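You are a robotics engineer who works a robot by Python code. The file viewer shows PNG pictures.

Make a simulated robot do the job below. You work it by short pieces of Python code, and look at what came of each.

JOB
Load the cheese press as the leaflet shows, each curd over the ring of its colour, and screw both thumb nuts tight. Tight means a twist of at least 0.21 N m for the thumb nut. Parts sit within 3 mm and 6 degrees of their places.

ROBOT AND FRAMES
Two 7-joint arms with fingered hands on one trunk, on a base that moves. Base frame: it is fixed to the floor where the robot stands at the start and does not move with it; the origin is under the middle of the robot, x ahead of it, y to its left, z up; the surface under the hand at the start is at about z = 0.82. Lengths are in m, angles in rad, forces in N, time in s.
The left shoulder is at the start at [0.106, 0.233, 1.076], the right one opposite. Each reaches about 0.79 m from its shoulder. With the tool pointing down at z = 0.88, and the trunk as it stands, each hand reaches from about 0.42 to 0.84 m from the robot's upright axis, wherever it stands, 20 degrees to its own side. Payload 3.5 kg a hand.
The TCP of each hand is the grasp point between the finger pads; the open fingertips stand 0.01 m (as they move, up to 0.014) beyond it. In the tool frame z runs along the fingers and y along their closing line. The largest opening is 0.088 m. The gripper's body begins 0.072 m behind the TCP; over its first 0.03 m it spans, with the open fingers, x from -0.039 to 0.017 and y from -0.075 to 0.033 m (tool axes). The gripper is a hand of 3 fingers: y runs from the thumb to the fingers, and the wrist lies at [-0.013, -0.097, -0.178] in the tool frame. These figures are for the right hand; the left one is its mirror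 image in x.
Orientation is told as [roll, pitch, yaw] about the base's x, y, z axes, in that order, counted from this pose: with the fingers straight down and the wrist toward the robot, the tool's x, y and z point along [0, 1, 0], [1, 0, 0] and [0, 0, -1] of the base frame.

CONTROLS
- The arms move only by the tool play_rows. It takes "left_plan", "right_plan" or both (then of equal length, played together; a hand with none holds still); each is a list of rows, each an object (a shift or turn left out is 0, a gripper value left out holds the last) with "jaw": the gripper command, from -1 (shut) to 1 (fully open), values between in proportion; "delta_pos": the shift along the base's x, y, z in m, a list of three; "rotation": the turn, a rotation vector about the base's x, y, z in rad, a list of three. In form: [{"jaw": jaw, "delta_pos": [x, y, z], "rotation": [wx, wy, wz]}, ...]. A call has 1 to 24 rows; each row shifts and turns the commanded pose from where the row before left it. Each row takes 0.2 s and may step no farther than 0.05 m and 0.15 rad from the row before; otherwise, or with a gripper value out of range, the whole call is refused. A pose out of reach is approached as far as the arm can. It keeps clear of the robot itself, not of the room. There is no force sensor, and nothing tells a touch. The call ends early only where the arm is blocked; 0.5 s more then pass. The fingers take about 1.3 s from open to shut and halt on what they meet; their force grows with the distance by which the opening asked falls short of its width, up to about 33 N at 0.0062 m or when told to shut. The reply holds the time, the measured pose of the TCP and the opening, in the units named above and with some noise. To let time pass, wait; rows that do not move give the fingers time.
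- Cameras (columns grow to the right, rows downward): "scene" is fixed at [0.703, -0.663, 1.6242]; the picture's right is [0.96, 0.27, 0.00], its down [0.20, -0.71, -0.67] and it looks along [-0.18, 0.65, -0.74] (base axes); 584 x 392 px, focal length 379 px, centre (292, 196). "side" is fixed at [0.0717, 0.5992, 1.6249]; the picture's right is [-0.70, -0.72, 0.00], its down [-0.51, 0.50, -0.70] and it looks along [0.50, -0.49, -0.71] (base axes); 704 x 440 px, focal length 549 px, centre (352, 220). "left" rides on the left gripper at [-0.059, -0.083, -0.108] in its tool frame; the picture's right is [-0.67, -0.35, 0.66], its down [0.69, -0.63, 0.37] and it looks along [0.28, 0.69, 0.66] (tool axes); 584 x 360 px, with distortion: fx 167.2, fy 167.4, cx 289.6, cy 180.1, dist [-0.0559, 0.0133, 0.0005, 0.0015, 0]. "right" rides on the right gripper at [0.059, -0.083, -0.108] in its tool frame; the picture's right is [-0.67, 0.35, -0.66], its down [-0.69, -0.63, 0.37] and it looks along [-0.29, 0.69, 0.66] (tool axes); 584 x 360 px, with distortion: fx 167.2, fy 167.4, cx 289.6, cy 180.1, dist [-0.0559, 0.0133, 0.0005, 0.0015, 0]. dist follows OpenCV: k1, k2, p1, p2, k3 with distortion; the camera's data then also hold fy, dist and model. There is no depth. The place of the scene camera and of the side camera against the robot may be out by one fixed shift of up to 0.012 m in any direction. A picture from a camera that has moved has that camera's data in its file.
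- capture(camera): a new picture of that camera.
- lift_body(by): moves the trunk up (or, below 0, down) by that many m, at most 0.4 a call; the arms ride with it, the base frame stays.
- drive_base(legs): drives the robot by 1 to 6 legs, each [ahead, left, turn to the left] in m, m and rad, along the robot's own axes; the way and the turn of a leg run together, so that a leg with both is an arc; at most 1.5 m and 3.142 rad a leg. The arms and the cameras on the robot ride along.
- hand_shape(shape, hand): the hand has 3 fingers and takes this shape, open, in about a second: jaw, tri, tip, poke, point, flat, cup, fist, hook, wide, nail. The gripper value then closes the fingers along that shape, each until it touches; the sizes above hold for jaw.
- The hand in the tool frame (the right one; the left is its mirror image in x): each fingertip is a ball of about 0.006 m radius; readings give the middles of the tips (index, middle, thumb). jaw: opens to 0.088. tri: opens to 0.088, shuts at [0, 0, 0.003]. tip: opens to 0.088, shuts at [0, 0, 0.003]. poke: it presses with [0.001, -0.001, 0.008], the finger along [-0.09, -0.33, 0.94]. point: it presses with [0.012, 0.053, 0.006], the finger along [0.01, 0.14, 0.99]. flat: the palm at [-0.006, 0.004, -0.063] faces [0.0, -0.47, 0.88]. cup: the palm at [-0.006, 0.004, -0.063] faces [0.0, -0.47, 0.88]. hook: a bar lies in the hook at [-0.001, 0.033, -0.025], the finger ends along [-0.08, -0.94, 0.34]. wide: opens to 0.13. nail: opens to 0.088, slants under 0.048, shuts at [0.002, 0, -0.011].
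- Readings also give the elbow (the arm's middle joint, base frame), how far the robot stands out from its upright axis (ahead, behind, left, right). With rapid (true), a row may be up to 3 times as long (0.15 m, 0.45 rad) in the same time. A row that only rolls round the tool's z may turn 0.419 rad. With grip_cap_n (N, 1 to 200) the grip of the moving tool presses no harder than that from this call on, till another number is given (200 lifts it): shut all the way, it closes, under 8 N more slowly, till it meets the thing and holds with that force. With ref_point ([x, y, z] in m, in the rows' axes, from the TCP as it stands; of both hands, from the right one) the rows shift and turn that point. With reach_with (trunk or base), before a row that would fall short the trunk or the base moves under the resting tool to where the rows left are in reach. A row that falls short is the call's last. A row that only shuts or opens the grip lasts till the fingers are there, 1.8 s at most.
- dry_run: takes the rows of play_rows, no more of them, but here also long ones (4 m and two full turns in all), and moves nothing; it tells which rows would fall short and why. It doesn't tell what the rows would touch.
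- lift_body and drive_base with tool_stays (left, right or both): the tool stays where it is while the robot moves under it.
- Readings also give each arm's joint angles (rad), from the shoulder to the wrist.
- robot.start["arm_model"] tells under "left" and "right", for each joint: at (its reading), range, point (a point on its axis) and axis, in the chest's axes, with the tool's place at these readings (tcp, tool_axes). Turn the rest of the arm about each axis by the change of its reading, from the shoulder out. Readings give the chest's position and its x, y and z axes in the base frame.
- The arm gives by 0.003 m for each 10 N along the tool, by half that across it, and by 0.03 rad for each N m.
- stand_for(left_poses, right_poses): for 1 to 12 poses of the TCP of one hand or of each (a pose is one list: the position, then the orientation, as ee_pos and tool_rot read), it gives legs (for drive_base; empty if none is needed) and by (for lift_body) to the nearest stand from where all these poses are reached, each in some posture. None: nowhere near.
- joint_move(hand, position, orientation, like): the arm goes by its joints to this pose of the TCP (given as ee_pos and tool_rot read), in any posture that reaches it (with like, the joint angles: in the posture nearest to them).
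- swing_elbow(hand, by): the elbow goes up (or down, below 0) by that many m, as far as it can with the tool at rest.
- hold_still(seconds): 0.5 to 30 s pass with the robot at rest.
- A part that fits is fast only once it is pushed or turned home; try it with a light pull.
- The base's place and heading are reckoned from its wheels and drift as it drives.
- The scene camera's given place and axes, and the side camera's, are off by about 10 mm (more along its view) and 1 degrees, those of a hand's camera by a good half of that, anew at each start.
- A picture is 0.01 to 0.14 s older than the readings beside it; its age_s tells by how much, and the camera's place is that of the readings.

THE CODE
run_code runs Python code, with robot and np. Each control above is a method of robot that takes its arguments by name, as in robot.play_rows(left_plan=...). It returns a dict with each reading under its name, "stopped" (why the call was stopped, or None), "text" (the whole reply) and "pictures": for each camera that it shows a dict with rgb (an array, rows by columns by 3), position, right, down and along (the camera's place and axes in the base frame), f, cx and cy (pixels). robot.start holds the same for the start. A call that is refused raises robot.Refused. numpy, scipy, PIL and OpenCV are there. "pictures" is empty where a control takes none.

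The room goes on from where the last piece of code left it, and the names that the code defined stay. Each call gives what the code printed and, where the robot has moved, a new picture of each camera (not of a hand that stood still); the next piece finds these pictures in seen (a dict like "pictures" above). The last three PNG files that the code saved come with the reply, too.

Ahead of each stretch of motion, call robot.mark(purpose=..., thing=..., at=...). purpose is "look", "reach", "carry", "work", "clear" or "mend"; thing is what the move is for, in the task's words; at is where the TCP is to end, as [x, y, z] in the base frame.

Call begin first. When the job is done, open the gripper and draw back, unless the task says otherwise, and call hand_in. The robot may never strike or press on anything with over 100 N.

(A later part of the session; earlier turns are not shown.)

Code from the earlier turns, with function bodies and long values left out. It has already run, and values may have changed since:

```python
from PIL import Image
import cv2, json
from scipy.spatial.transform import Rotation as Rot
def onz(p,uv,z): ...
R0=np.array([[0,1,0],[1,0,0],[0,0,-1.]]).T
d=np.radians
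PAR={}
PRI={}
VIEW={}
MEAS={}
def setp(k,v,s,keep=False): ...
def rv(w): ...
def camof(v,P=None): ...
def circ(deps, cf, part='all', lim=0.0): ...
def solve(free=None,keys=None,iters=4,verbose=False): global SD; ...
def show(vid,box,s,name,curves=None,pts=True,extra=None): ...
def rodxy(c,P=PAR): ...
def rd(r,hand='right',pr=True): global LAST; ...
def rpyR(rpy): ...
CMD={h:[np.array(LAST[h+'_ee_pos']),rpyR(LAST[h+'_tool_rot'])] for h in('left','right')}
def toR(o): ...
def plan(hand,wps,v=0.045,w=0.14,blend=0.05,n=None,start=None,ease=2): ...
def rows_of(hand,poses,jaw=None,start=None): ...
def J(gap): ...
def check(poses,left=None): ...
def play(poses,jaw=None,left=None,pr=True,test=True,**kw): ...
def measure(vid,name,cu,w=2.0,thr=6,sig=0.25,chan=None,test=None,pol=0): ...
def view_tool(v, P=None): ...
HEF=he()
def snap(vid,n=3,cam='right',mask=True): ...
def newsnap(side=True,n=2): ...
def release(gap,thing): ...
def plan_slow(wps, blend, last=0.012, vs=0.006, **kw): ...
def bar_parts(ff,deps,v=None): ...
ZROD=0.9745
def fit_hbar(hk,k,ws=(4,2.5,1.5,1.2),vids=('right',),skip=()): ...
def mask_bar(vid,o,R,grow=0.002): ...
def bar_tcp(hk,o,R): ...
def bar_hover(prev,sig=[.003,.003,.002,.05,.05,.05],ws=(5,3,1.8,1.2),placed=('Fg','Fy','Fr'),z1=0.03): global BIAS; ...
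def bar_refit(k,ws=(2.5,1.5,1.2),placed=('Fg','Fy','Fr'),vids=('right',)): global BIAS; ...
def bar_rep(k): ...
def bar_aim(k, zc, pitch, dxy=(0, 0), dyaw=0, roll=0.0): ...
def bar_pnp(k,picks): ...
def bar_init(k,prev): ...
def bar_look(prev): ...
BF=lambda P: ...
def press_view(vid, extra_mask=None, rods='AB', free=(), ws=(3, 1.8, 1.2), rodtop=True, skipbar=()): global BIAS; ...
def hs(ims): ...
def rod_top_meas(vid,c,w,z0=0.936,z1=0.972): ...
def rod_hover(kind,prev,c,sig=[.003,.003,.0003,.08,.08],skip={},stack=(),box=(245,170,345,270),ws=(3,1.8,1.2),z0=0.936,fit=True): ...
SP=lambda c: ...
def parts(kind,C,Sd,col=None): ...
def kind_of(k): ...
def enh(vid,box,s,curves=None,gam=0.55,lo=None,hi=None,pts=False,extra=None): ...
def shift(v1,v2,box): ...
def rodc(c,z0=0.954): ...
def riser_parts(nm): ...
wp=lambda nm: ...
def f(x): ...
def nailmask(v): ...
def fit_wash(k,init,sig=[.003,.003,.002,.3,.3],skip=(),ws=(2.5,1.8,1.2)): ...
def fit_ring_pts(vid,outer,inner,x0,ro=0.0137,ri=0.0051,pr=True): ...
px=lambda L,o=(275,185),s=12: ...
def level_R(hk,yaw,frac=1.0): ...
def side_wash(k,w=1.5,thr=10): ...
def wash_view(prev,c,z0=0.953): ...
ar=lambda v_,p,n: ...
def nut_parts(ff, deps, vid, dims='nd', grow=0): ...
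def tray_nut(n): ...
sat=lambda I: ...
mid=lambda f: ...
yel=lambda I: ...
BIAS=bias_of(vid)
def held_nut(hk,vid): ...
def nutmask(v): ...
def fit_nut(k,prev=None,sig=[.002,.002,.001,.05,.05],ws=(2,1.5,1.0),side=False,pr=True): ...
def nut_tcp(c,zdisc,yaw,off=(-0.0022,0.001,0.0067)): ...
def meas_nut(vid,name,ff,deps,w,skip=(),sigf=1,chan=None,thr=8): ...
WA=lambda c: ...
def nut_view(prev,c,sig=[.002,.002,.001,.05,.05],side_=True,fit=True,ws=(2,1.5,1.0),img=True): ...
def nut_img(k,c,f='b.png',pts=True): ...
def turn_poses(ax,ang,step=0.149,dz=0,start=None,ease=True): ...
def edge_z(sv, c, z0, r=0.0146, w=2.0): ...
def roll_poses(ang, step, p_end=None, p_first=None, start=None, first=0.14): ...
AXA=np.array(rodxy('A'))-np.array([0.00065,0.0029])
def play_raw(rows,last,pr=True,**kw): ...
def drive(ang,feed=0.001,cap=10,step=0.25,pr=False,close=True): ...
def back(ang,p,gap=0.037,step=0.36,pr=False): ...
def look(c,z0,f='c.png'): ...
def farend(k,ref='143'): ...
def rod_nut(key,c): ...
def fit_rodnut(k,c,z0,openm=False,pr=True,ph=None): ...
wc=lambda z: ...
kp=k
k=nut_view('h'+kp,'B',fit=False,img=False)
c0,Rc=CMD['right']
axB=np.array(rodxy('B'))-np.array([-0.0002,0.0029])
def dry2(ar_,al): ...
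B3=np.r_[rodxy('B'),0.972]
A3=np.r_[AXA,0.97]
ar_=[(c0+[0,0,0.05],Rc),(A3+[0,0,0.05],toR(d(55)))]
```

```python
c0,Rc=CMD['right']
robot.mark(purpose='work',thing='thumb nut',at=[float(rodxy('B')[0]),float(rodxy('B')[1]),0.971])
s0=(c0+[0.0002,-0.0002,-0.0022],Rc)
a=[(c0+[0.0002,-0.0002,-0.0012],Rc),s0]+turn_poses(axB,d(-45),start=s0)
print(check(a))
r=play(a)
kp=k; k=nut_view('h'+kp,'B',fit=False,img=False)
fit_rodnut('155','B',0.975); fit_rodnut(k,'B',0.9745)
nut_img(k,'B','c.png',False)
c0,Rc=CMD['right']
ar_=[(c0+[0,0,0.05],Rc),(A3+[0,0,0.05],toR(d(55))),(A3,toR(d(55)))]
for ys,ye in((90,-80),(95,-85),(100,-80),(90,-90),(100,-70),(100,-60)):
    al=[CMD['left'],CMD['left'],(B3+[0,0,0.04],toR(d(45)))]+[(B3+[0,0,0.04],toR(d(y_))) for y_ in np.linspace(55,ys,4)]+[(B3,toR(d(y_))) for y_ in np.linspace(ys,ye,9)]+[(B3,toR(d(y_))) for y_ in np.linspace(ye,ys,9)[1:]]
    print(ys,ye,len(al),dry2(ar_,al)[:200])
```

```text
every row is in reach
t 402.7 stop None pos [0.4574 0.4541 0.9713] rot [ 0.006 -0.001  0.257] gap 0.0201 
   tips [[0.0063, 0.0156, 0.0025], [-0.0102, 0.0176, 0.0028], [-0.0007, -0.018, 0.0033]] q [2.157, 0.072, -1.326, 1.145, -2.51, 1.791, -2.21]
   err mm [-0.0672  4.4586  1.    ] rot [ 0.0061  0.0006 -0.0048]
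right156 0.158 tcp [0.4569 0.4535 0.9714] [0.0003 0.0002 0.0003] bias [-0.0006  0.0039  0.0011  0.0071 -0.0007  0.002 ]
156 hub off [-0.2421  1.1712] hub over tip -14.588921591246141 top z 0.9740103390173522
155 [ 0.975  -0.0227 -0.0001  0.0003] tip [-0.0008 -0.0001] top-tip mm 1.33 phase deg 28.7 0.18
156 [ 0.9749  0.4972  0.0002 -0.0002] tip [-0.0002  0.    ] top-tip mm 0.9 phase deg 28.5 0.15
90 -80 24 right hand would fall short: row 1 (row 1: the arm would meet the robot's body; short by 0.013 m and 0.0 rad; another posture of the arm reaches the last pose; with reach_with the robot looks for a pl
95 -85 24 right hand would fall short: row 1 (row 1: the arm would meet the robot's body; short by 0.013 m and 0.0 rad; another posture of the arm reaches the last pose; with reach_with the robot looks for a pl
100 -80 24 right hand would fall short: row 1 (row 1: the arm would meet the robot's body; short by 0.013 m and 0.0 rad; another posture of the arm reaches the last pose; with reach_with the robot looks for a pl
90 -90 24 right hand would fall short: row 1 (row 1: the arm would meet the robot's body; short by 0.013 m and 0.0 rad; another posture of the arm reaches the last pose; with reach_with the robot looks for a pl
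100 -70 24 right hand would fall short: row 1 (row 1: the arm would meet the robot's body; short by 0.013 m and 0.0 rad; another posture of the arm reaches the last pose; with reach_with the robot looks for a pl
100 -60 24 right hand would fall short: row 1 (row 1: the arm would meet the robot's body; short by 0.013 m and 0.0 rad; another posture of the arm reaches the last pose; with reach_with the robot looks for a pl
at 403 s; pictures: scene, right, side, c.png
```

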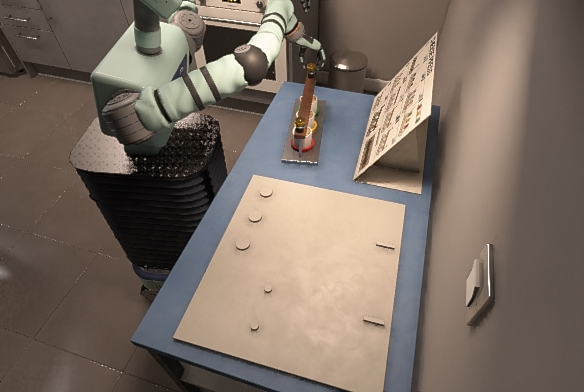

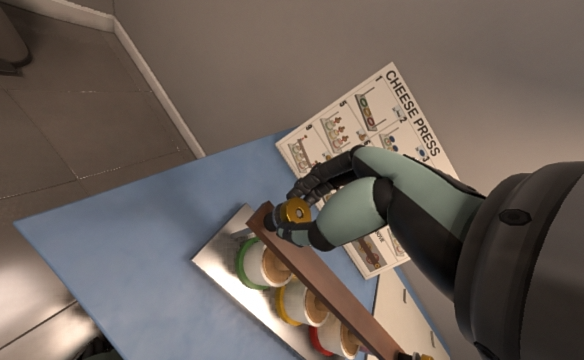

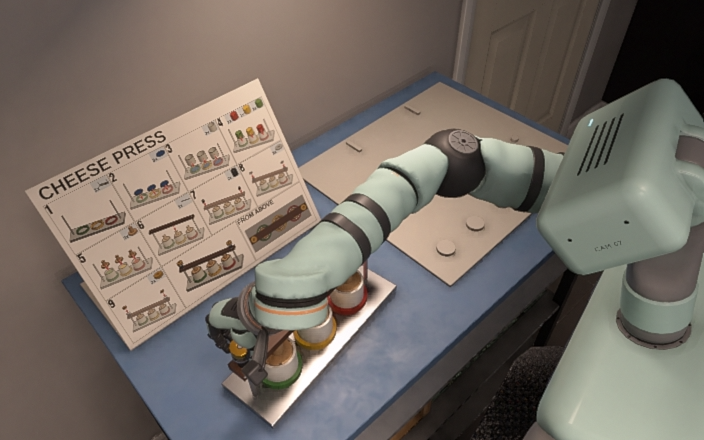

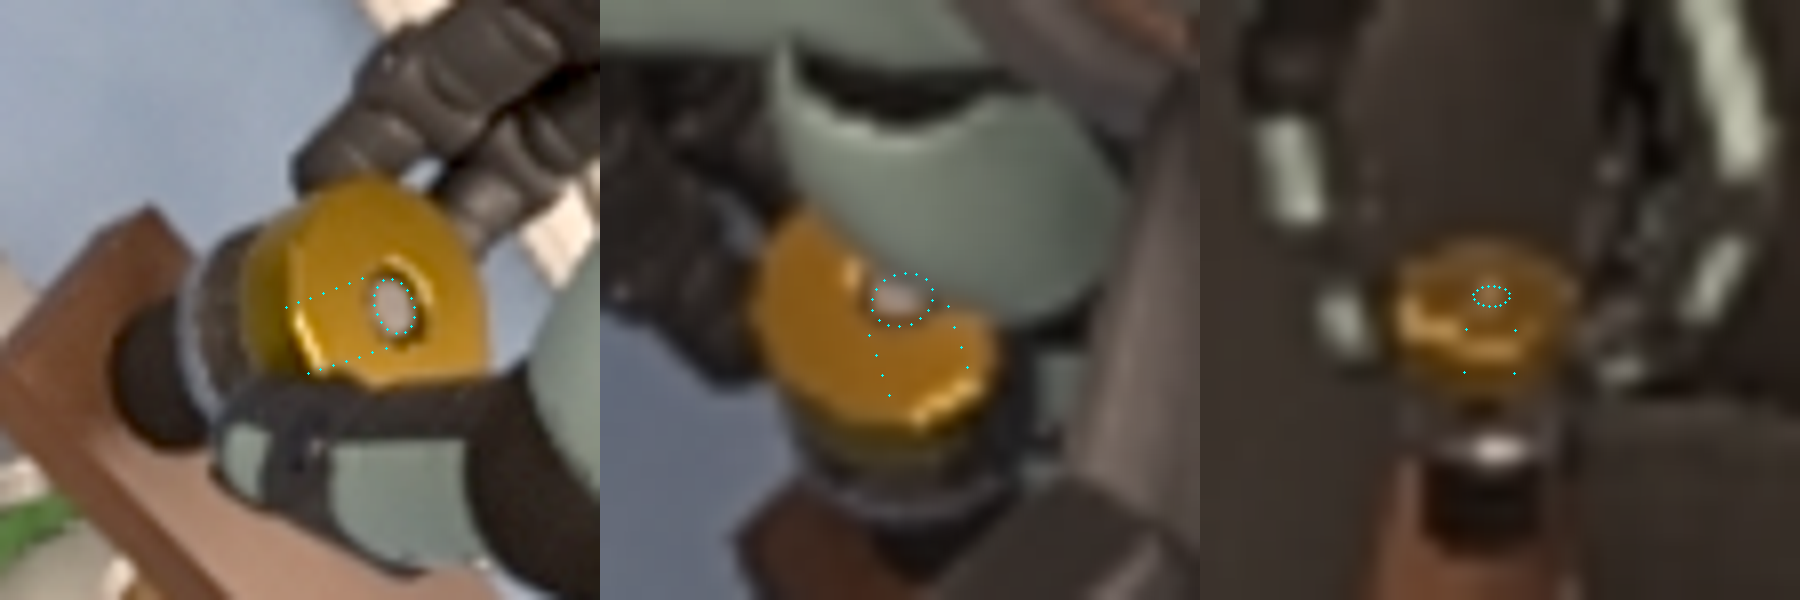

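```python
c0,Rc=CMD['right']
A3=np.r_[AXA,0.9693]
aR=plan('right',[(c0+[0,0,0.04],d(32)),(A3+[0,0.02,0.045],d(52)),(A3,d(55))],v=0.04,blend=[0.02,0.03],ease=2)
print(len(aR),[p.round(3) for p,_ in aR]); print(check(aR))
BL=np.r_[np.array(rodxy('B'))-[0.0005,0.001],0.998]
for ys,ye in((90,-80),(95,-85),(100,-80),(90,-90),(100,-70),(100,-60)):
    al=[CMD['left'],CMD['left'],(BL+[0,0,0.02],toR(d(45)))]+[(BL,toR(d(y_))) for y_ in np.linspace(55,ys,3)]+[(B3,toR(d(y_))) for y_ in np.linspace(ys,ye,9)]+[(B3,toR(d(y_))) for y_ in np.linspace(ye,ys,9)[1:]]
    print(ys,ye,len(al),dry2([aR[3],aR[-4],aR[-1]],al)[:200])
```

```text
12 [array([0.457, 0.45 , 0.976]), array([0.457, 0.45 , 0.988]), array([0.458, 0.445, 1.005]), array([0.463, 0.411, 1.011]), array([0.469, 0.373, 1.011]), array([0.474, 0.335, 1.012]), array([0.48 , 0.298, 1.013]), array([0.485, 0.26 , 1.013]), array([0.491, 0.222, 1.014]), array([0.495, 0.187, 1.003]), array([0.495, 0.175, 0.981]), array([0.495, 0.169, 0.969])]
every row is in reach
90 -80 23 every row is in reach
95 -85 23 every row is in reach
100 -80 23 every row is in reach
90 -90 23 every row is in reach
100 -70 23 every row is in reach
100 -60 23 every row is in reach
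at 403 s; pictures: scene, side
```

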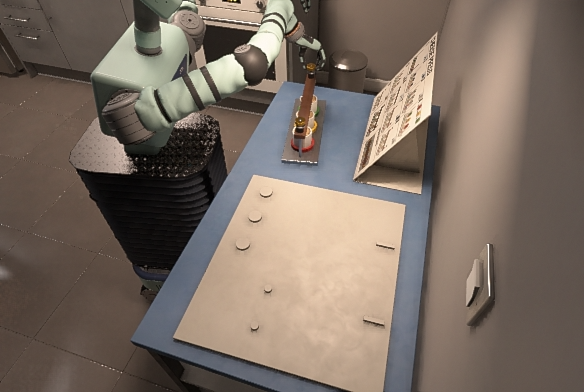

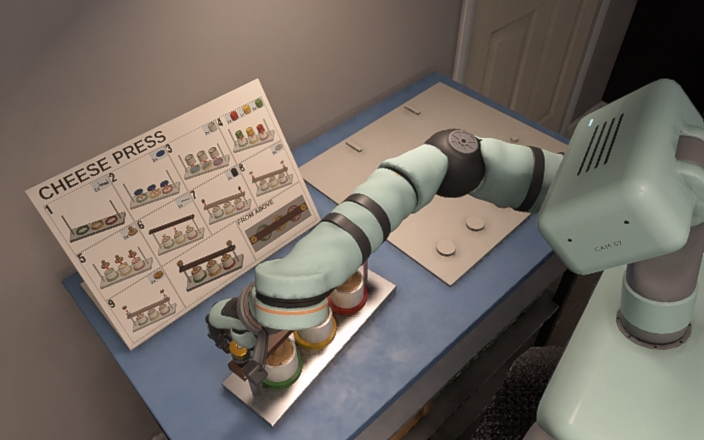

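```python
r=release(0.044,'thumb nut')
c0,Rc=CMD['right']
aR=plan_slow([(c0+[0,0,0.04],d(32)),(A3+[0,0,0.048],d(55)),(A3,d(55))],[0.02,0.02],last=0.012,vs=0.006,v=0.04)
aL=plan('left',[(BL+[-0.01,0.03,0.035],d(75)),(BL,d(95))],v=0.04,blend=0.04,ease=2)
aL=[tuple(CMD['left'])]*4+aL
n=max(len(aR),len(aL)); aR=aR+[aR[-1]]*(n-len(aR)); aL=aL+[aL[-1]]*(n-len(aL))
for (p,_),(q_,R_) in zip(aR,aL): print(p.round(3),q_.round(3),np.degrees(Rot.from_matrix(R_).as_rotvec()[2]).round())
t=dry2(aR,aL); print(t)
assert 'every row' in t and n<=24
robot.mark(purpose='reach',thing='thumb nut',at=[float(rodxy('A')[0]),float(rodxy('A')[1]),0.97])
r=rd(robot.play_rows(right_plan=rows_of('right',aR),left_plan=rows_of('left',aL,[None]*6+[J(0.046)]*(n-6))))
assert not r['stopped']
CMD['right']=[aR[-1][0].copy(),aR[-1][1].copy()]; CMD['left']=[aL[-1][0].copy(),aL[-1][1].copy()]
rd(r,'left'); print(CMD['left'][0])
```

```text
t 404.0 stop None pos [0.4567 0.4536 0.9702] rot [ 0.005 -0.001  0.258] gap 0.0429 
   tips [[0.0052, 0.0286, 0.0037], [-0.0107, 0.028, 0.0023], [0.0005, -0.0285, 0.0029]] q [2.157, 0.07, -1.33, 1.148, -2.51, 1.791, -2.208]
[0.457 0.45  0.975] [0.33 0.7  1.04] 0.0
[0.457 0.45  0.984] [0.33 0.7  1.04] 0.0
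[0.458 0.449 0.998] [0.33 0.7  1.04] 0.0
[0.46  0.429 1.011] [0.33 0.7  1.04] 0.0
[0.465 0.39  1.012] [0.334 0.692 1.04 ] 3.0
[0.471 0.352 1.013] [0.343 0.677 1.039] 8.0
[0.476 0.314 1.014] [0.355 0.653 1.039] 16.0
[0.481 0.275 1.015] [0.368 0.63  1.038] 24.0
[0.486 0.237 1.016] [0.38  0.607 1.037] 32.0
[0.491 0.199 1.017] [0.393 0.583 1.036] 40.0
[0.495 0.172 1.01 ] [0.405 0.56  1.036] 48.0
[0.495 0.169 0.991] [0.418 0.537 1.035] 55.0
[0.495 0.169 0.981] [0.43  0.514 1.034] 63.0
[0.495 0.169 0.975] [0.441 0.492 1.031] 71.0
[0.495 0.169 0.969] [0.45  0.474 1.024] 79.0
[0.495 0.169 0.969] [0.455 0.461 1.012] 87.0
[0.495 0.169 0.969] [0.457 0.453 1.003] 92.0
[0.495 0.169 0.969] [0.459 0.449 0.998] 95.0
every row is in reach
t 408.8 stop None pos [0.4955 0.1737 0.9702] rot [ 0.005 -0.002  0.955] gap 0.043 
   tips [[0.0052, 0.0286, 0.0037], [-0.0107, 0.028, 0.0023], [0.0005, -0.0285, 0.0029]] q [1.686, 1.117, -1.068, 2.101, -2.14, 1.358, -2.857]
t 408.8 stop None pos [0.4565 0.4493 0.9982] rot [ 0.004 -0.001  1.657] gap 0.046 
   tips [[-0.0055, 0.0287, 0.0042], [0.0101, 0.0293, 0.0031], [-0.0008, -0.0298, 0.0035]] q [2.702, 0.84, -2.377, 1.824, 2.564, -1.787, 3.014]
[0.4588 0.4492 0.998 ]
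at 409 s; pictures: scene, right, left, side
```

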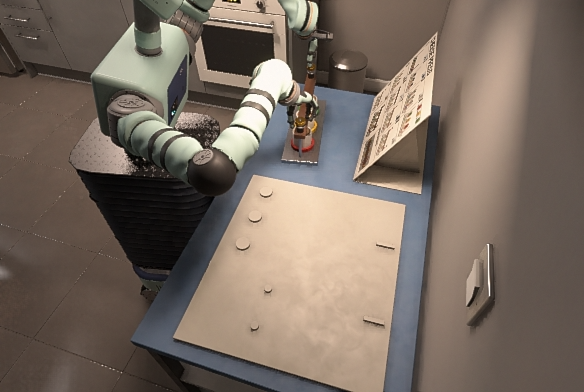

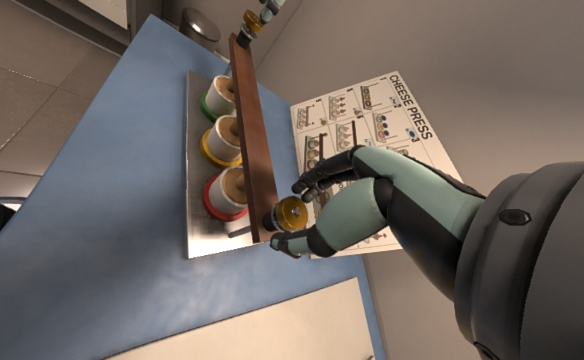

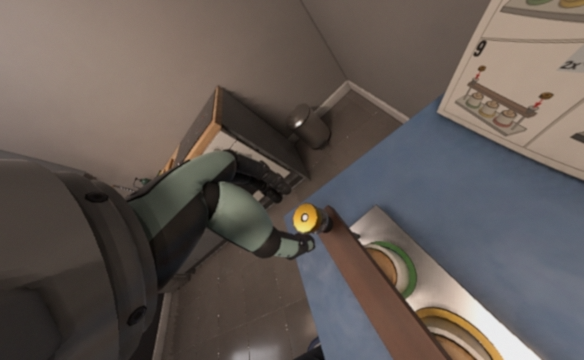

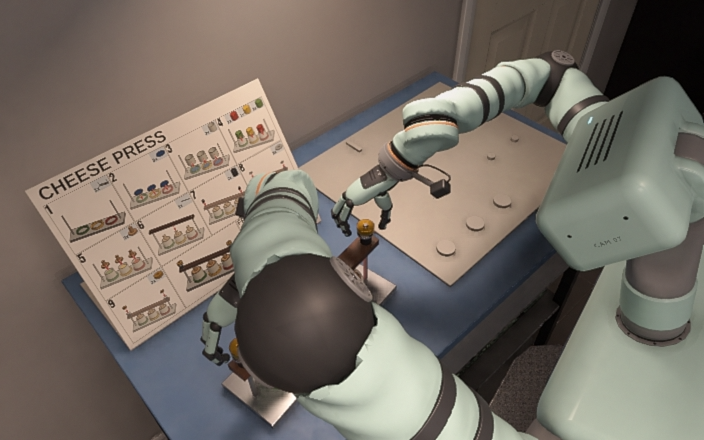

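```python
print(PAR.get('cam_left'),PAR['cam_right'],PRI['cam_left'] if 'cam_left' in PRI else None,[v_ for v_ in VIEW if v_.startswith('left')])
print(HEF)
k=newsnap()
vL=snap('left'+k,3,'left'); vL['reading']=LAST; vL['cmd']=[CMD['left'][0].copy(),CMD['left'][1].copy()]
def lefthand_mask(v):
    m=np.zeros((360,584),np.uint8)
    poly=[(0,140),(130,170),(200,142),(240,145),(300,180),(300,200),(322,215),(322,255),(290,266),(250,262),(200,235),(165,300),(160,360),(0,360)]
    cv2.fillPoly(m,[np.array(poly,np.int32)],1); v['mask']=m>0
lefthand_mask(vL)
cv=[cu for nm,(cu,_) in bar_parts(BF,['BAR'],vL).items()]+[circ([],lambda P:(*rodxy('B',P),0.975,0.0148))]
show('left'+k,(200,120,520,360),4,'a.png',curves=cv)
```

```text
[ 0.001  -0.0037 -0.003   0.0017  0.0014  0.002 ] [-0.0056 -0.0011  0.0011 -0.0021 -0.004   0.0046] (array([0., 0., 0., 0., 0., 0.]), array([0.0035, 0.0035, 0.0035, 0.006 , 0.006 , 0.006 ])) ['left0', 'left1', 'left2', 'left7', 'leftx', 'left29', 'left30']
(array([ 0.0585, -0.0829, -0.1084]), array([[-0.6697, -0.6855, -0.2856],
       [ 0.3488, -0.6299,  0.6939],
       [-0.6556,  0.3651,  0.661 ]]))
at 409 s; pictures: a.png
```

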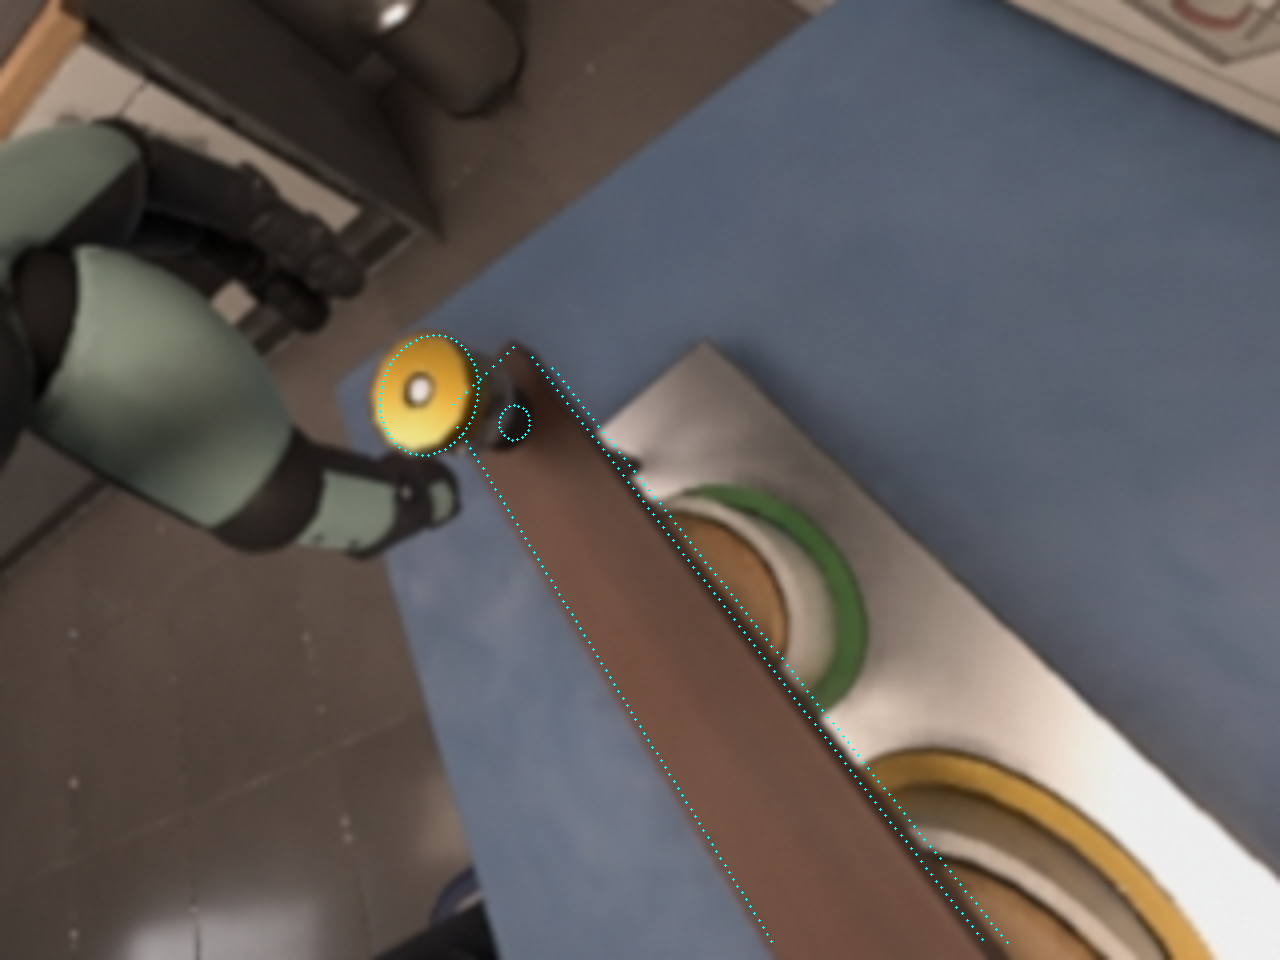

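```python
M_=np.diag([-1.,1,1]); HEFL=(M_@HEF[0],M_@HEF[1]@np.diag([-1.,1,1]))
_view_tool_R=view_tool
def view_tool(v,P=None):
    P=PAR if P is None else P
    if isinstance(v,str): v=VIEW[v]
    if v['cam']!='left': return _view_tool_R(v,P)
    o,Rc=HEFL; R=v['R0']@Rc.T; e=P['v_'+v['id']]; R=rv(e[3:])@R; return v['position']+e[:3]-R@o,R
def left_view(k,mask=None):
    vid='left'+k
    if vid not in VIEW:
        v=snap(vid,3,'left'); v['reading']=LAST; v['cmd']=[CMD['left'][0].copy(),CMD['left'][1].copy()]
    v=VIEW[vid]; lefthand_mask(v)
    PRI['v_'+vid]=(np.zeros(6),np.array([0.002]*3+[0.004]*3))
    global BIAS
    keep=BIAS.copy(); press_view(vid,extra_mask=[(*rodxy(c_),0.933,0.976,0.016) for c_ in 'AB'],ws=(3.5,2,1.2)); b=BIAS; BIAS=keep
    T,R=view_tool(vid); print('  reading',v['reading']['left_ee_pos'],'rod B in left tool',R.T@(np.r_[rodxy('B'),0.9705]-T))
    return vid
vid=left_view(k)
show(vid,(200,0,584,360),3,'a.png',curves=[circ([],lambda P:(*rodxy('B',P),0.975,0.0148))])
A=np.array(Image.fromarray(VIEW['right'+k]['rgb'][:,::-1]).crop((584-360,130,584-240,280)).resize((600,750),Image.BICUBIC))
B=np.array(Image.fromarray(VIEW[vid]['rgb']).crop((584-360,130,584-240,280)).resize((600,750),Image.BICUBIC))
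Image.fromarray(hs([A,B])).save('b.png')
```

```text
left157 0.159 tcp [0.4604 0.447  0.9978] [0.0003 0.0008 0.0004] bias [ 0.0016 -0.0022 -0.0002  0.0003  0.0054 -0.0025]
  reading [0.4565, 0.4493, 0.9982] rod B in left tool [0.0007 0.0033 0.0273]
at 409 s; pictures: a.png, b.png
```

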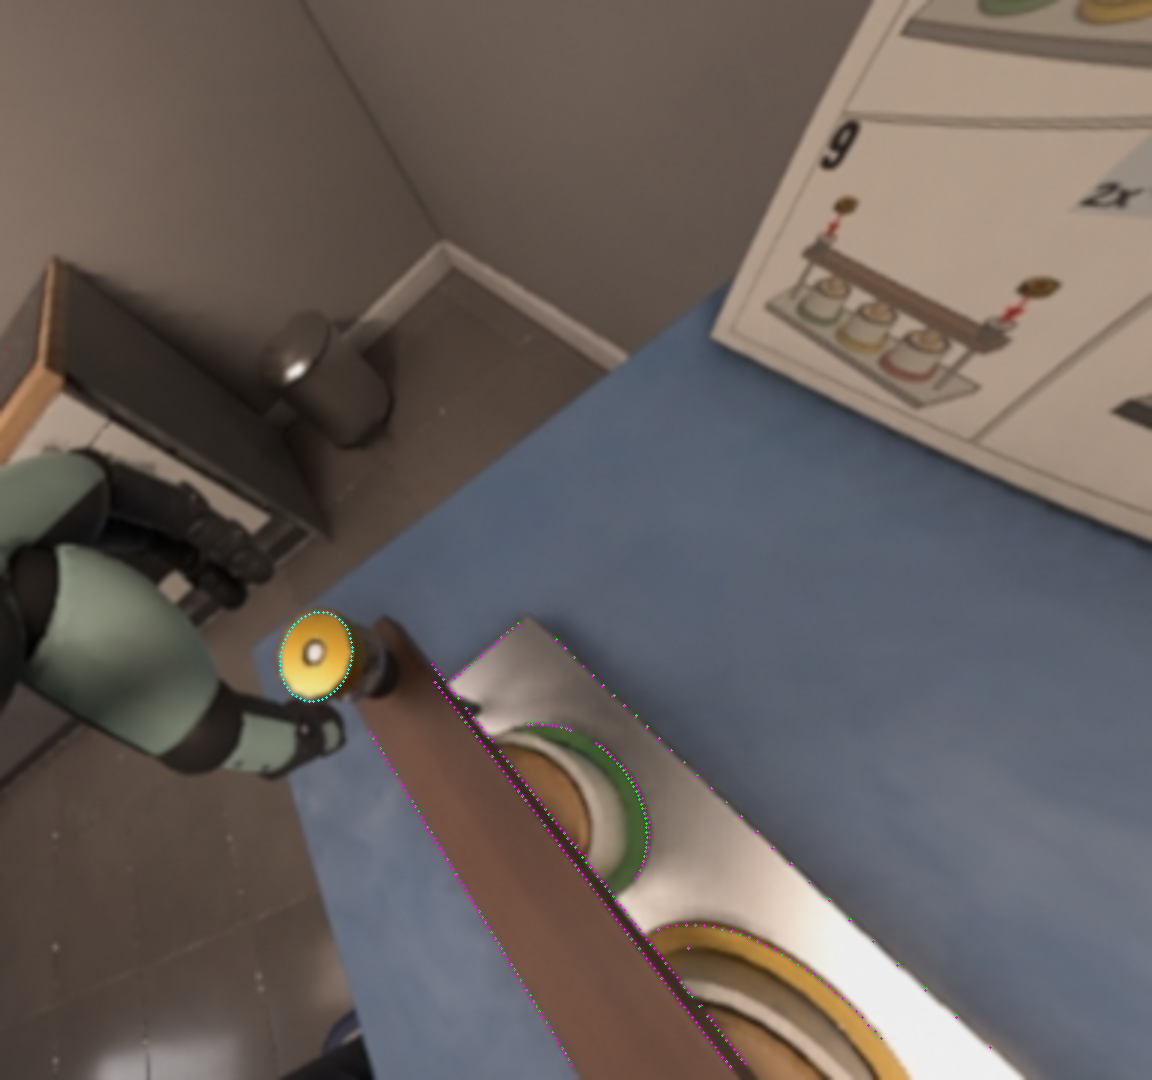

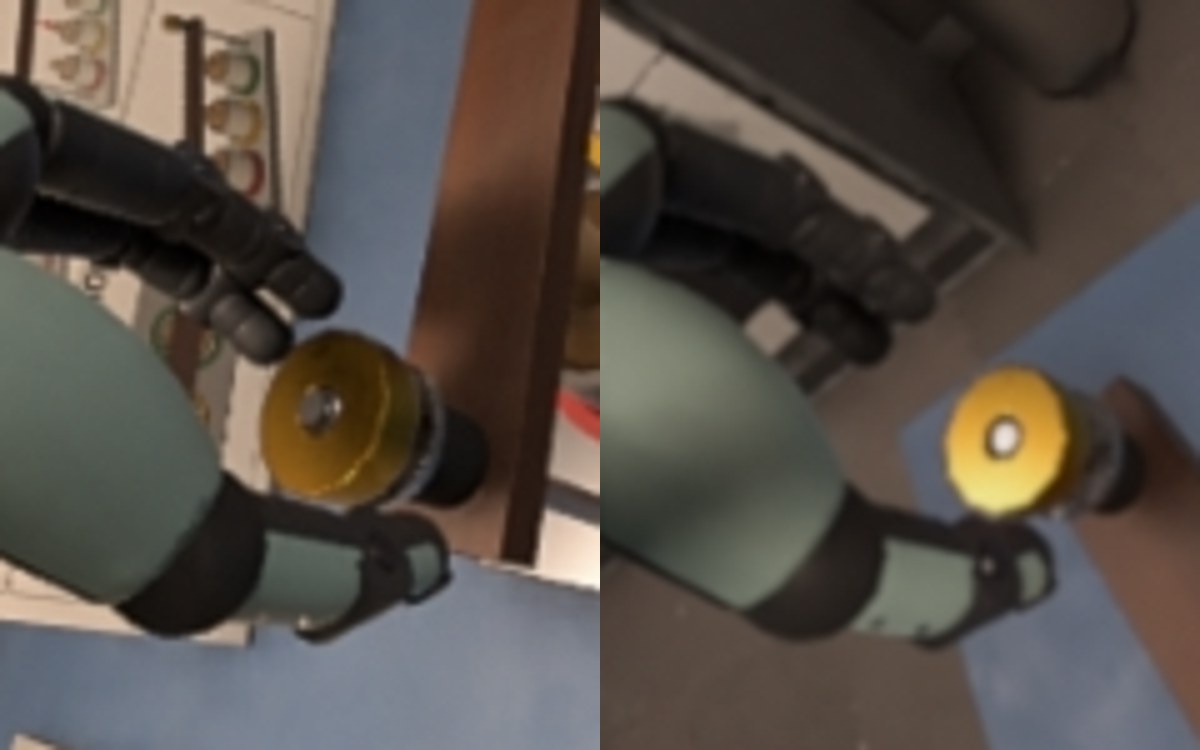

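```python
def playL(poses,jaw=None,pr=True,rows=None,**kw):
    rr=rows_of('left',poses,jaw)
    t=robot.dry_run(left_plan=rr)['text']
    if 'every row' not in t: raise RuntimeError(t)
    r=rd(robot.play_rows(left_plan=rows or rr,**kw),'left',pr=pr)
    if r['stopped']: print(r['text']); raise RuntimeError('stopped')
    CMD['left']=[poses[-1][0].copy(),poses[-1][1].copy()]
    if pr: print('   err mm',(np.array(r['left_ee_pos'])-CMD['left'][0])*1000,'rot',Rot.from_matrix(rpyR(r['left_tool_rot'])@CMD['left'][1].T).as_rotvec())
    return r
c0,Rc=CMD['left']; dl=np.array([0.0005,0.002,-0.0255])
robot.mark(purpose='reach',thing='thumb nut',at=[float(rodxy('B')[0]),float(rodxy('B')[1]),0.9725])
r=playL([(c0+np.r_[dl[:2],dl[2]*f],Rc) for f in(0.25,0.6,0.87,1.0)],[None,None,J(0.04),J(0.04)])
k=newsnap(); vid=left_view(k)
def cmpL(vL,vR,f='b.png',curves=None):
    A=np.array(Image.fromarray(VIEW[vR]['rgb'][:,::-1]).crop((584-335,170,584-250,265)).resize((680,760),Image.BICUBIC))
    B=show(vL,(584-335,170,584-250,265),8,None,curves=curves,pts=False)
    Image.fromarray(hs([A,B])).save(f)
cmpL(vid,'right146',curves=[circ([],lambda P:(*rodxy('B',P),ZROD,0.003))])
```

```text
t 410.1 stop None pos [0.4582 0.4521 0.9735] rot [ 0.006 -0.001  1.657] gap 0.0385 
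   tips [[-0.0052, 0.0252, 0.0029], [0.009, 0.0258, 0.0034], [-0.0005, -0.0269, 0.0032]] q [2.665, 0.82, -2.398, 1.845, 2.508, -1.712, 3.018]
   err mm [-1.0993  0.9129  1.    ] rot [ 0.0005  0.0061 -0.0011]
left158 0.181 tcp [0.4615 0.4488 0.9737] [0.0003 0.0007 0.0003] bias [ 0.0022 -0.0024  0.0012  0.0018  0.008  -0.0046]
  reading [0.4582, 0.4521, 0.9735] rod B in left tool [0.002  0.0016 0.0032]
at 410 s; pictures: scene, left, side, b.png
```

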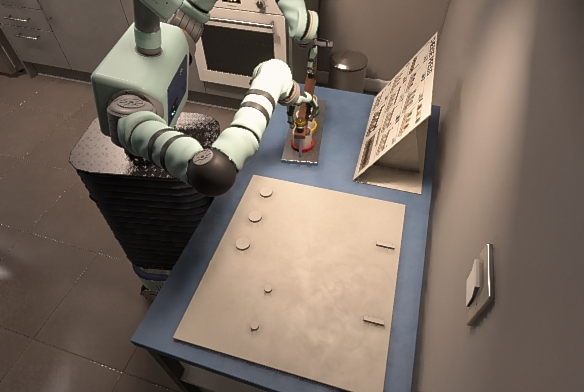

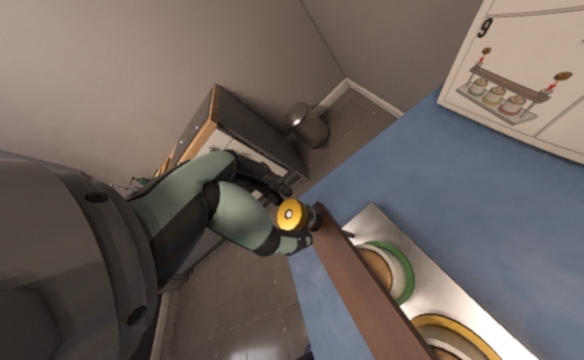

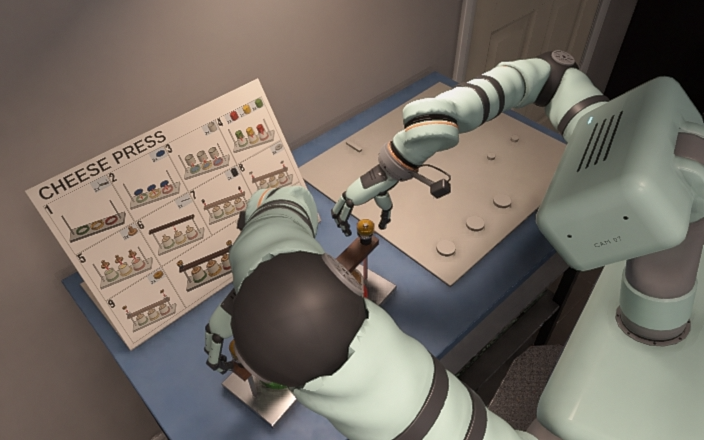

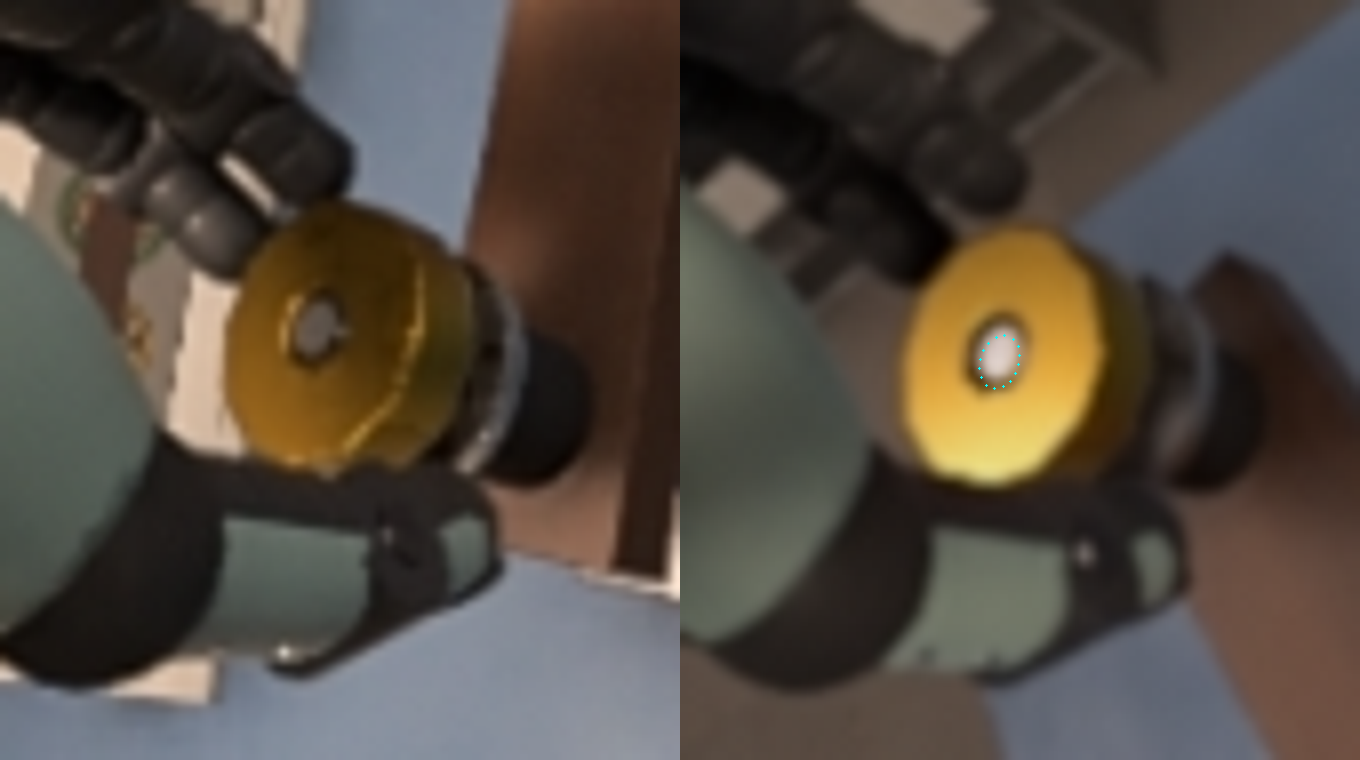

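```python
def hplay(plans,rows,pr=False,**kw):
    # plans: {hand:poses}; rows: {hand:rows}
    t=robot.dry_run(**{h+'_plan':rows_of(h,plans[h]) for h in plans})['text']
    if 'every row' not in t: raise RuntimeError(t)
    r=robot.play_rows(**{h+'_plan':rows[h] for h in plans},**kw); rd(r,pr=False)
    if r['stopped']: print(r['text']); raise RuntimeError('stopped: '+str(r['stopped']))
    for h in plans:
        CMD[h]=[plans[h][-1][0].copy(),plans[h][-1][1].copy()]
        if pr: print(h,'t',r['time_s'],'err mm',((np.array(r[h+'_ee_pos'])-CMD[h][0])*1000).round(1),'rot',Rot.from_matrix(rpyR(r[h+'_tool_rot'])@CMD[h][1].T).as_rotvec(),'gap',r[h+'_finger_gap'],r[h+'_fingertips'],'elbow',r[h+'_elbow'])
    return r
def hdrive(hands,ang,feed=0.001,cap=10,step=0.25,pr=True,close=True):
    P={};Rw={}
    for h in hands:
        c0,Rc=CMD[h]; P[h]=[(c0,Rc)]+roll_poses(-ang,step,p_first=c0-[0,0,feed],start=CMD[h])
        Rw[h]=rows_of(h,P[h]); Rw[h][0]={'jaw':-1.0}
        if not close: Rw[h]=Rw[h][1:]
    return hplay(P,Rw,pr,grip_cap_n=cap)
def hback(ps,ang,gap=0.038,step=0.36,pr=False):
    P={};Rw={}
    for h in ps:
        c0,Rc=CMD[h]; P[h]=[(c0,Rc)]+roll_poses(ang,step,p_first=ps[h],start=CMD[h])
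        Rw[h]=rows_of(h,P[h]); Rw[h][0]={'jaw':J(gap)}
    return hplay(P,Rw,pr)
AXB=CMD['left'][0][:2].copy(); ZL=CMD['left'][0][2]; print(AXB,ZL)
robot.mark(purpose='work',thing='thumb nut',at=[float(rodxy('B')[0]),float(rodxy('B')[1]),0.971])
r=hdrive(['left'],np.pi,feed=0.0018)
k=newsnap(); vid=left_view(k)
cmpL(vid,'right147',curves=[circ([],lambda P:(*rodxy('B',P),ZROD,0.003))])
```

```text
[0.4593 0.4512] 0.9725
left t 414.3 err mm [-3.1 -1.   1.9] rot [-0.0006 -0.0041  0.0035] gap 0.0225 [[-0.0063, 0.0173, 0.0029], [0.0083, 0.017, 0.0034], [0.0003, -0.0171, 0.0017]] elbow [0.1865, 0.6546, 1.1701]
left159 0.214 tcp [0.4572 0.4485 0.9725] [0.0004 0.0002 0.0004] bias [-0.0021 -0.0027  0.0018  0.0083 -0.0062  0.0104]
  reading [0.4562, 0.4502, 0.9726] rod B in left tool [ 0.0023 -0.0014  0.002 ]
at 414 s; pictures: scene, left, side, b.png
```

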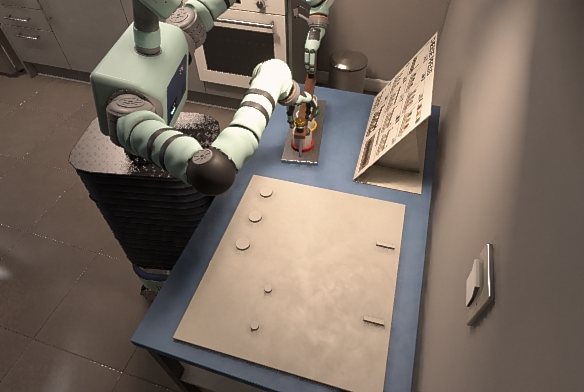

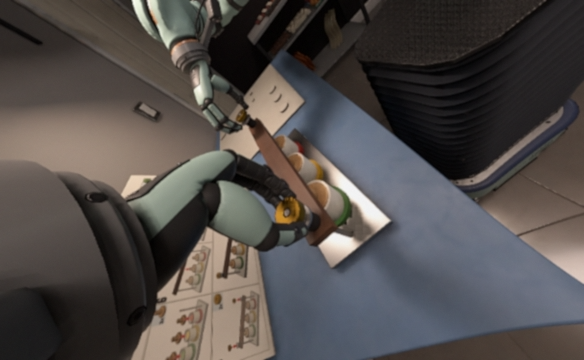

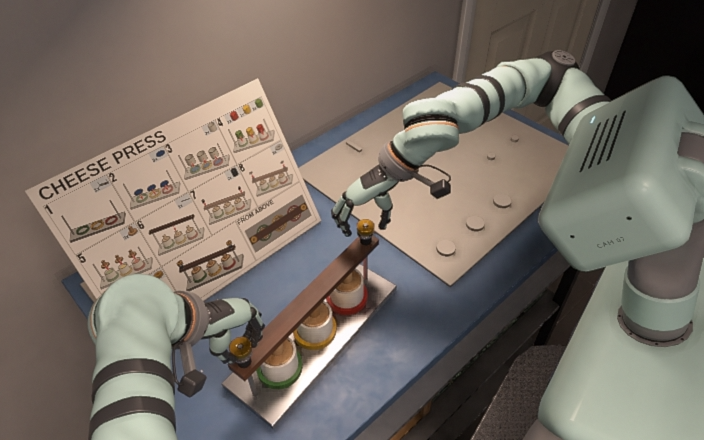

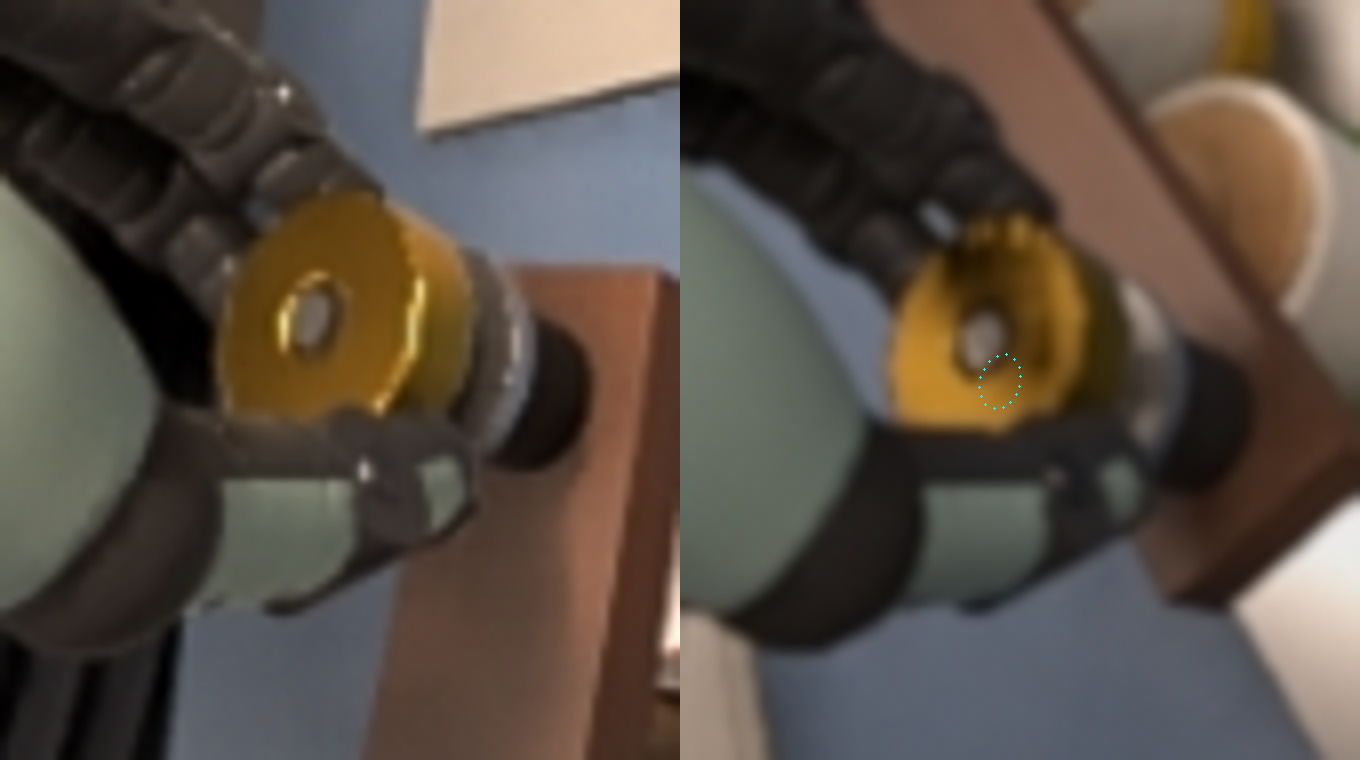

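```python
def left_init(vid,uv):
    # shift the view so that the rod's tip lands on its pixel
    PAR['v_'+vid][:]=0
    for it in range(3):
        q=camof(VIEW[vid]); X=np.r_[rodxy('B'),ZROD]; Y=onz(q,uv,ZROD)[0]; dr=(Y-q['position']); dr/=np.linalg.norm(dr)
        e=(X-q['position'])-dr*((X-q['position'])@dr); PAR['v_'+vid][:3]+=e
    print('init',PAR['v_'+vid][:3])
left_init('left159',(249+303/8,170+340/8))
keep=BIAS.copy()
lefthand_mask(VIEW['left159']); 
press_view('left159',extra_mask=[(*rodxy(c_),0.933,0.976,0.016) for c_ in 'AB'],ws=(2,1.5,1.2)); BIAS=keep
T,R=view_tool('left159'); print(R.T@(np.r_[rodxy('B'),0.9705]-T))
show('left159',(220,90,420,290),5,'a.png',curves=[circ([],lambda P:(*rodxy('B',P),ZROD,0.003))])
def edge_zB(sv,z0): 
    setp('zz',[z0],0.01); c='B'
    cu=circ(['zz'],lambda P:(*rodxy(c,P),P['zz'][0],0.0146),'far',0.88)
    a0=np.arctan2(camof(VIEW[sv])['position'][1]-rodxy(c)[1],camof(VIEW[sv])['position'][0]-rodxy(c)[0])+np.pi
    cu['ts']=lambda v:a0+np.linspace(-0.5,0.5,14)
    for w_ in(2,1.0):
        n=measure(sv,'zz',cu,w_,chan=lambda I:I[...,0]-I[...,2],thr=8); solve(['zz'],iters=3)
    MEAS.pop((sv,'zz'),None); return round(PAR['zz'][0],5),n
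print([edge_zB('side'+kk,0.976) for kk in('155','159')])
Image.fromarray(hs([show('side'+kk,ar('side155',np.r_[rodxy('B'),0.965],22),14,None,pts=False) for kk in('155','159')])).save('b.png')
```

```text
init [ 0.0026  0.0031 -0.0006]
left159 0.121 tcp [0.4564 0.4544 0.9726] [0.0004 0.0003 0.0004] bias [-0.0029  0.0032  0.0019 -0.001  -0.0055  0.0064]
[0.0025 0.0045 0.0022]
[(np.float64(0.97633), 14), (np.float64(0.97547), 14)]
at 414 s; pictures: a.png, b.png
```

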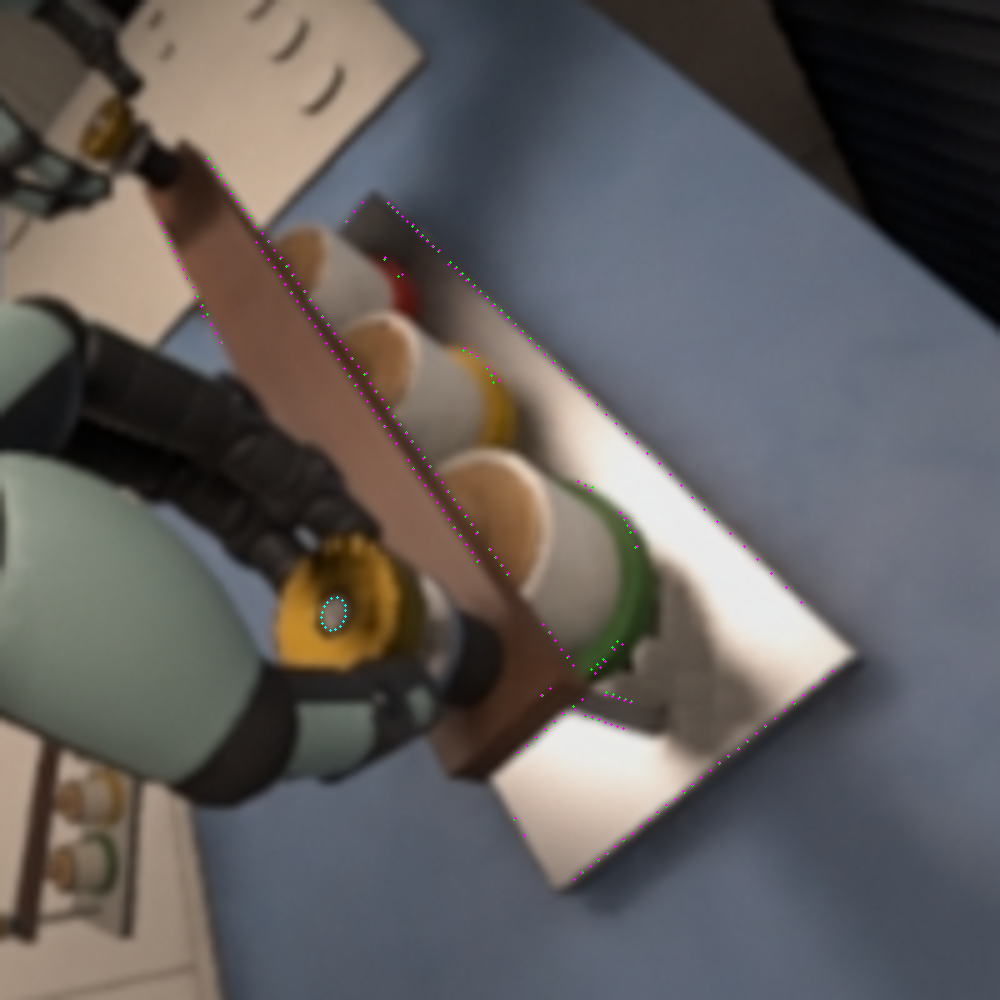

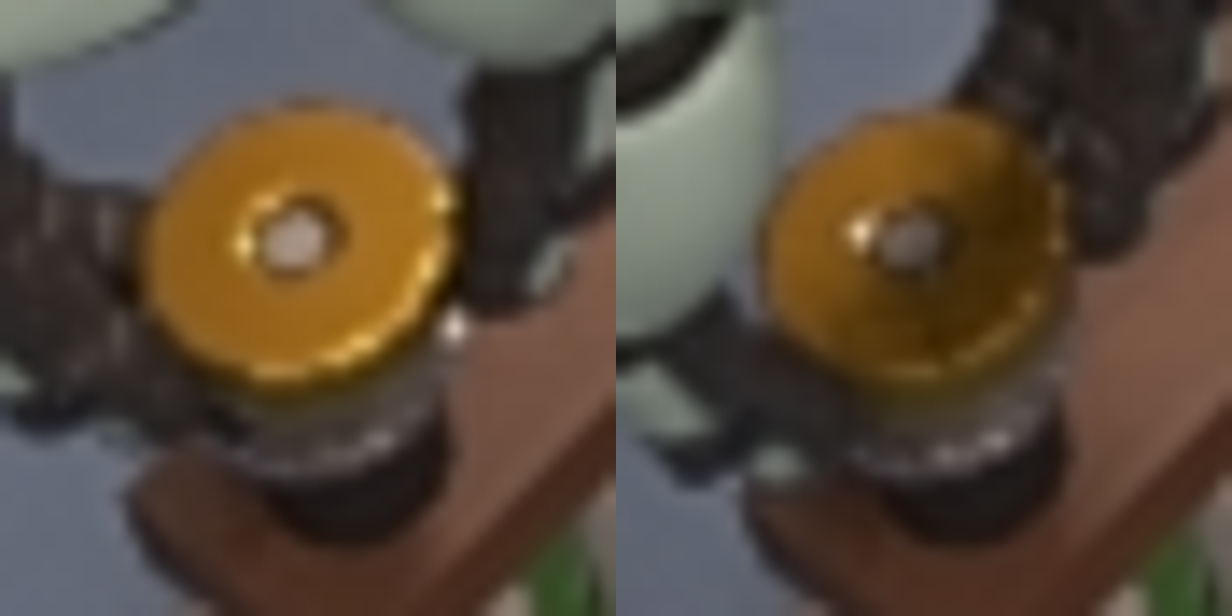

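```python
AXB=AXB+np.array([0.0003,-0.0013])
def nearend(k,ref='157'): return shift('right'+ref,'right'+k,(255,205,275,235))
z=0.9712
for i in range(3):
    r=hback({'left':np.r_[AXB,z]},np.pi)
    r=hdrive(['left'],np.pi,feed=0.001)
    k=newsnap(); print(k,edge_zB('side'+k,0.9752-0.0006*i),'near end shift',shift('side159','side'+k,(352,232,382,256)),'bar B end',shift('side159','side'+k,(228,362,256,380)))
    z-=0.00062
vid='left'+k; v=snap(vid,3,'left'); v['reading']=LAST; v['cmd']=[CMD['left'][0].copy(),CMD['left'][1].copy()]
cmpL(vid,'right150')
Image.fromarray(hs([show('side'+kk,ar('side155',np.r_[rodxy('B'),0.965],22),14,None,pts=False) for kk in('159',k)]+[show('right'+k,(230,0,274,44),14,None,pts=False)])).save('a.png')
```

```text
left t 422.3 err mm [-2.9 -0.8  1. ] rot [ 0.0003 -0.004  -0.0015] gap 0.0211 [[-0.0052, 0.0159, 0.0035], [0.0086, 0.016, 0.003], [-0.0009, -0.0185, 0.002]] elbow [0.1889, 0.6558, 1.1675]
160 (np.float64(0.97531), 14) near end shift [-0.0289  0.0216] bar B end [-0.1038 -0.0147]
left t 429.9 err mm [-3.3  1.7  0.5] rot [-0.0017 -0.0032  0.0055] gap 0.0223 [[-0.0063, 0.0172, 0.0028], [0.0088, 0.0175, 0.0026], [-0.0011, -0.0174, 0.0024]] elbow [0.1915, 0.6535, 1.1708]
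161 (np.float64(0.97471), 14) near end shift [-0.0202  0.0149] bar B end [-0.14   -0.0356]
left t 437.2 err mm [-2.8  1.7  0.4] rot [ 0.0014 -0.0049  0.0025] gap 0.0217 [[-0.0052, 0.0174, 0.0033], [0.0092, 0.0171, 0.0032], [-0.0001, -0.0185, 0.0017]] elbow [0.1903, 0.6557, 1.1695]
162 (np.float64(0.97413), 14) near end shift [-0.0046 -0.0069] bar B end [-0.1492 -0.0567]
at 437 s; pictures: scene, side, b.png, a.png
```

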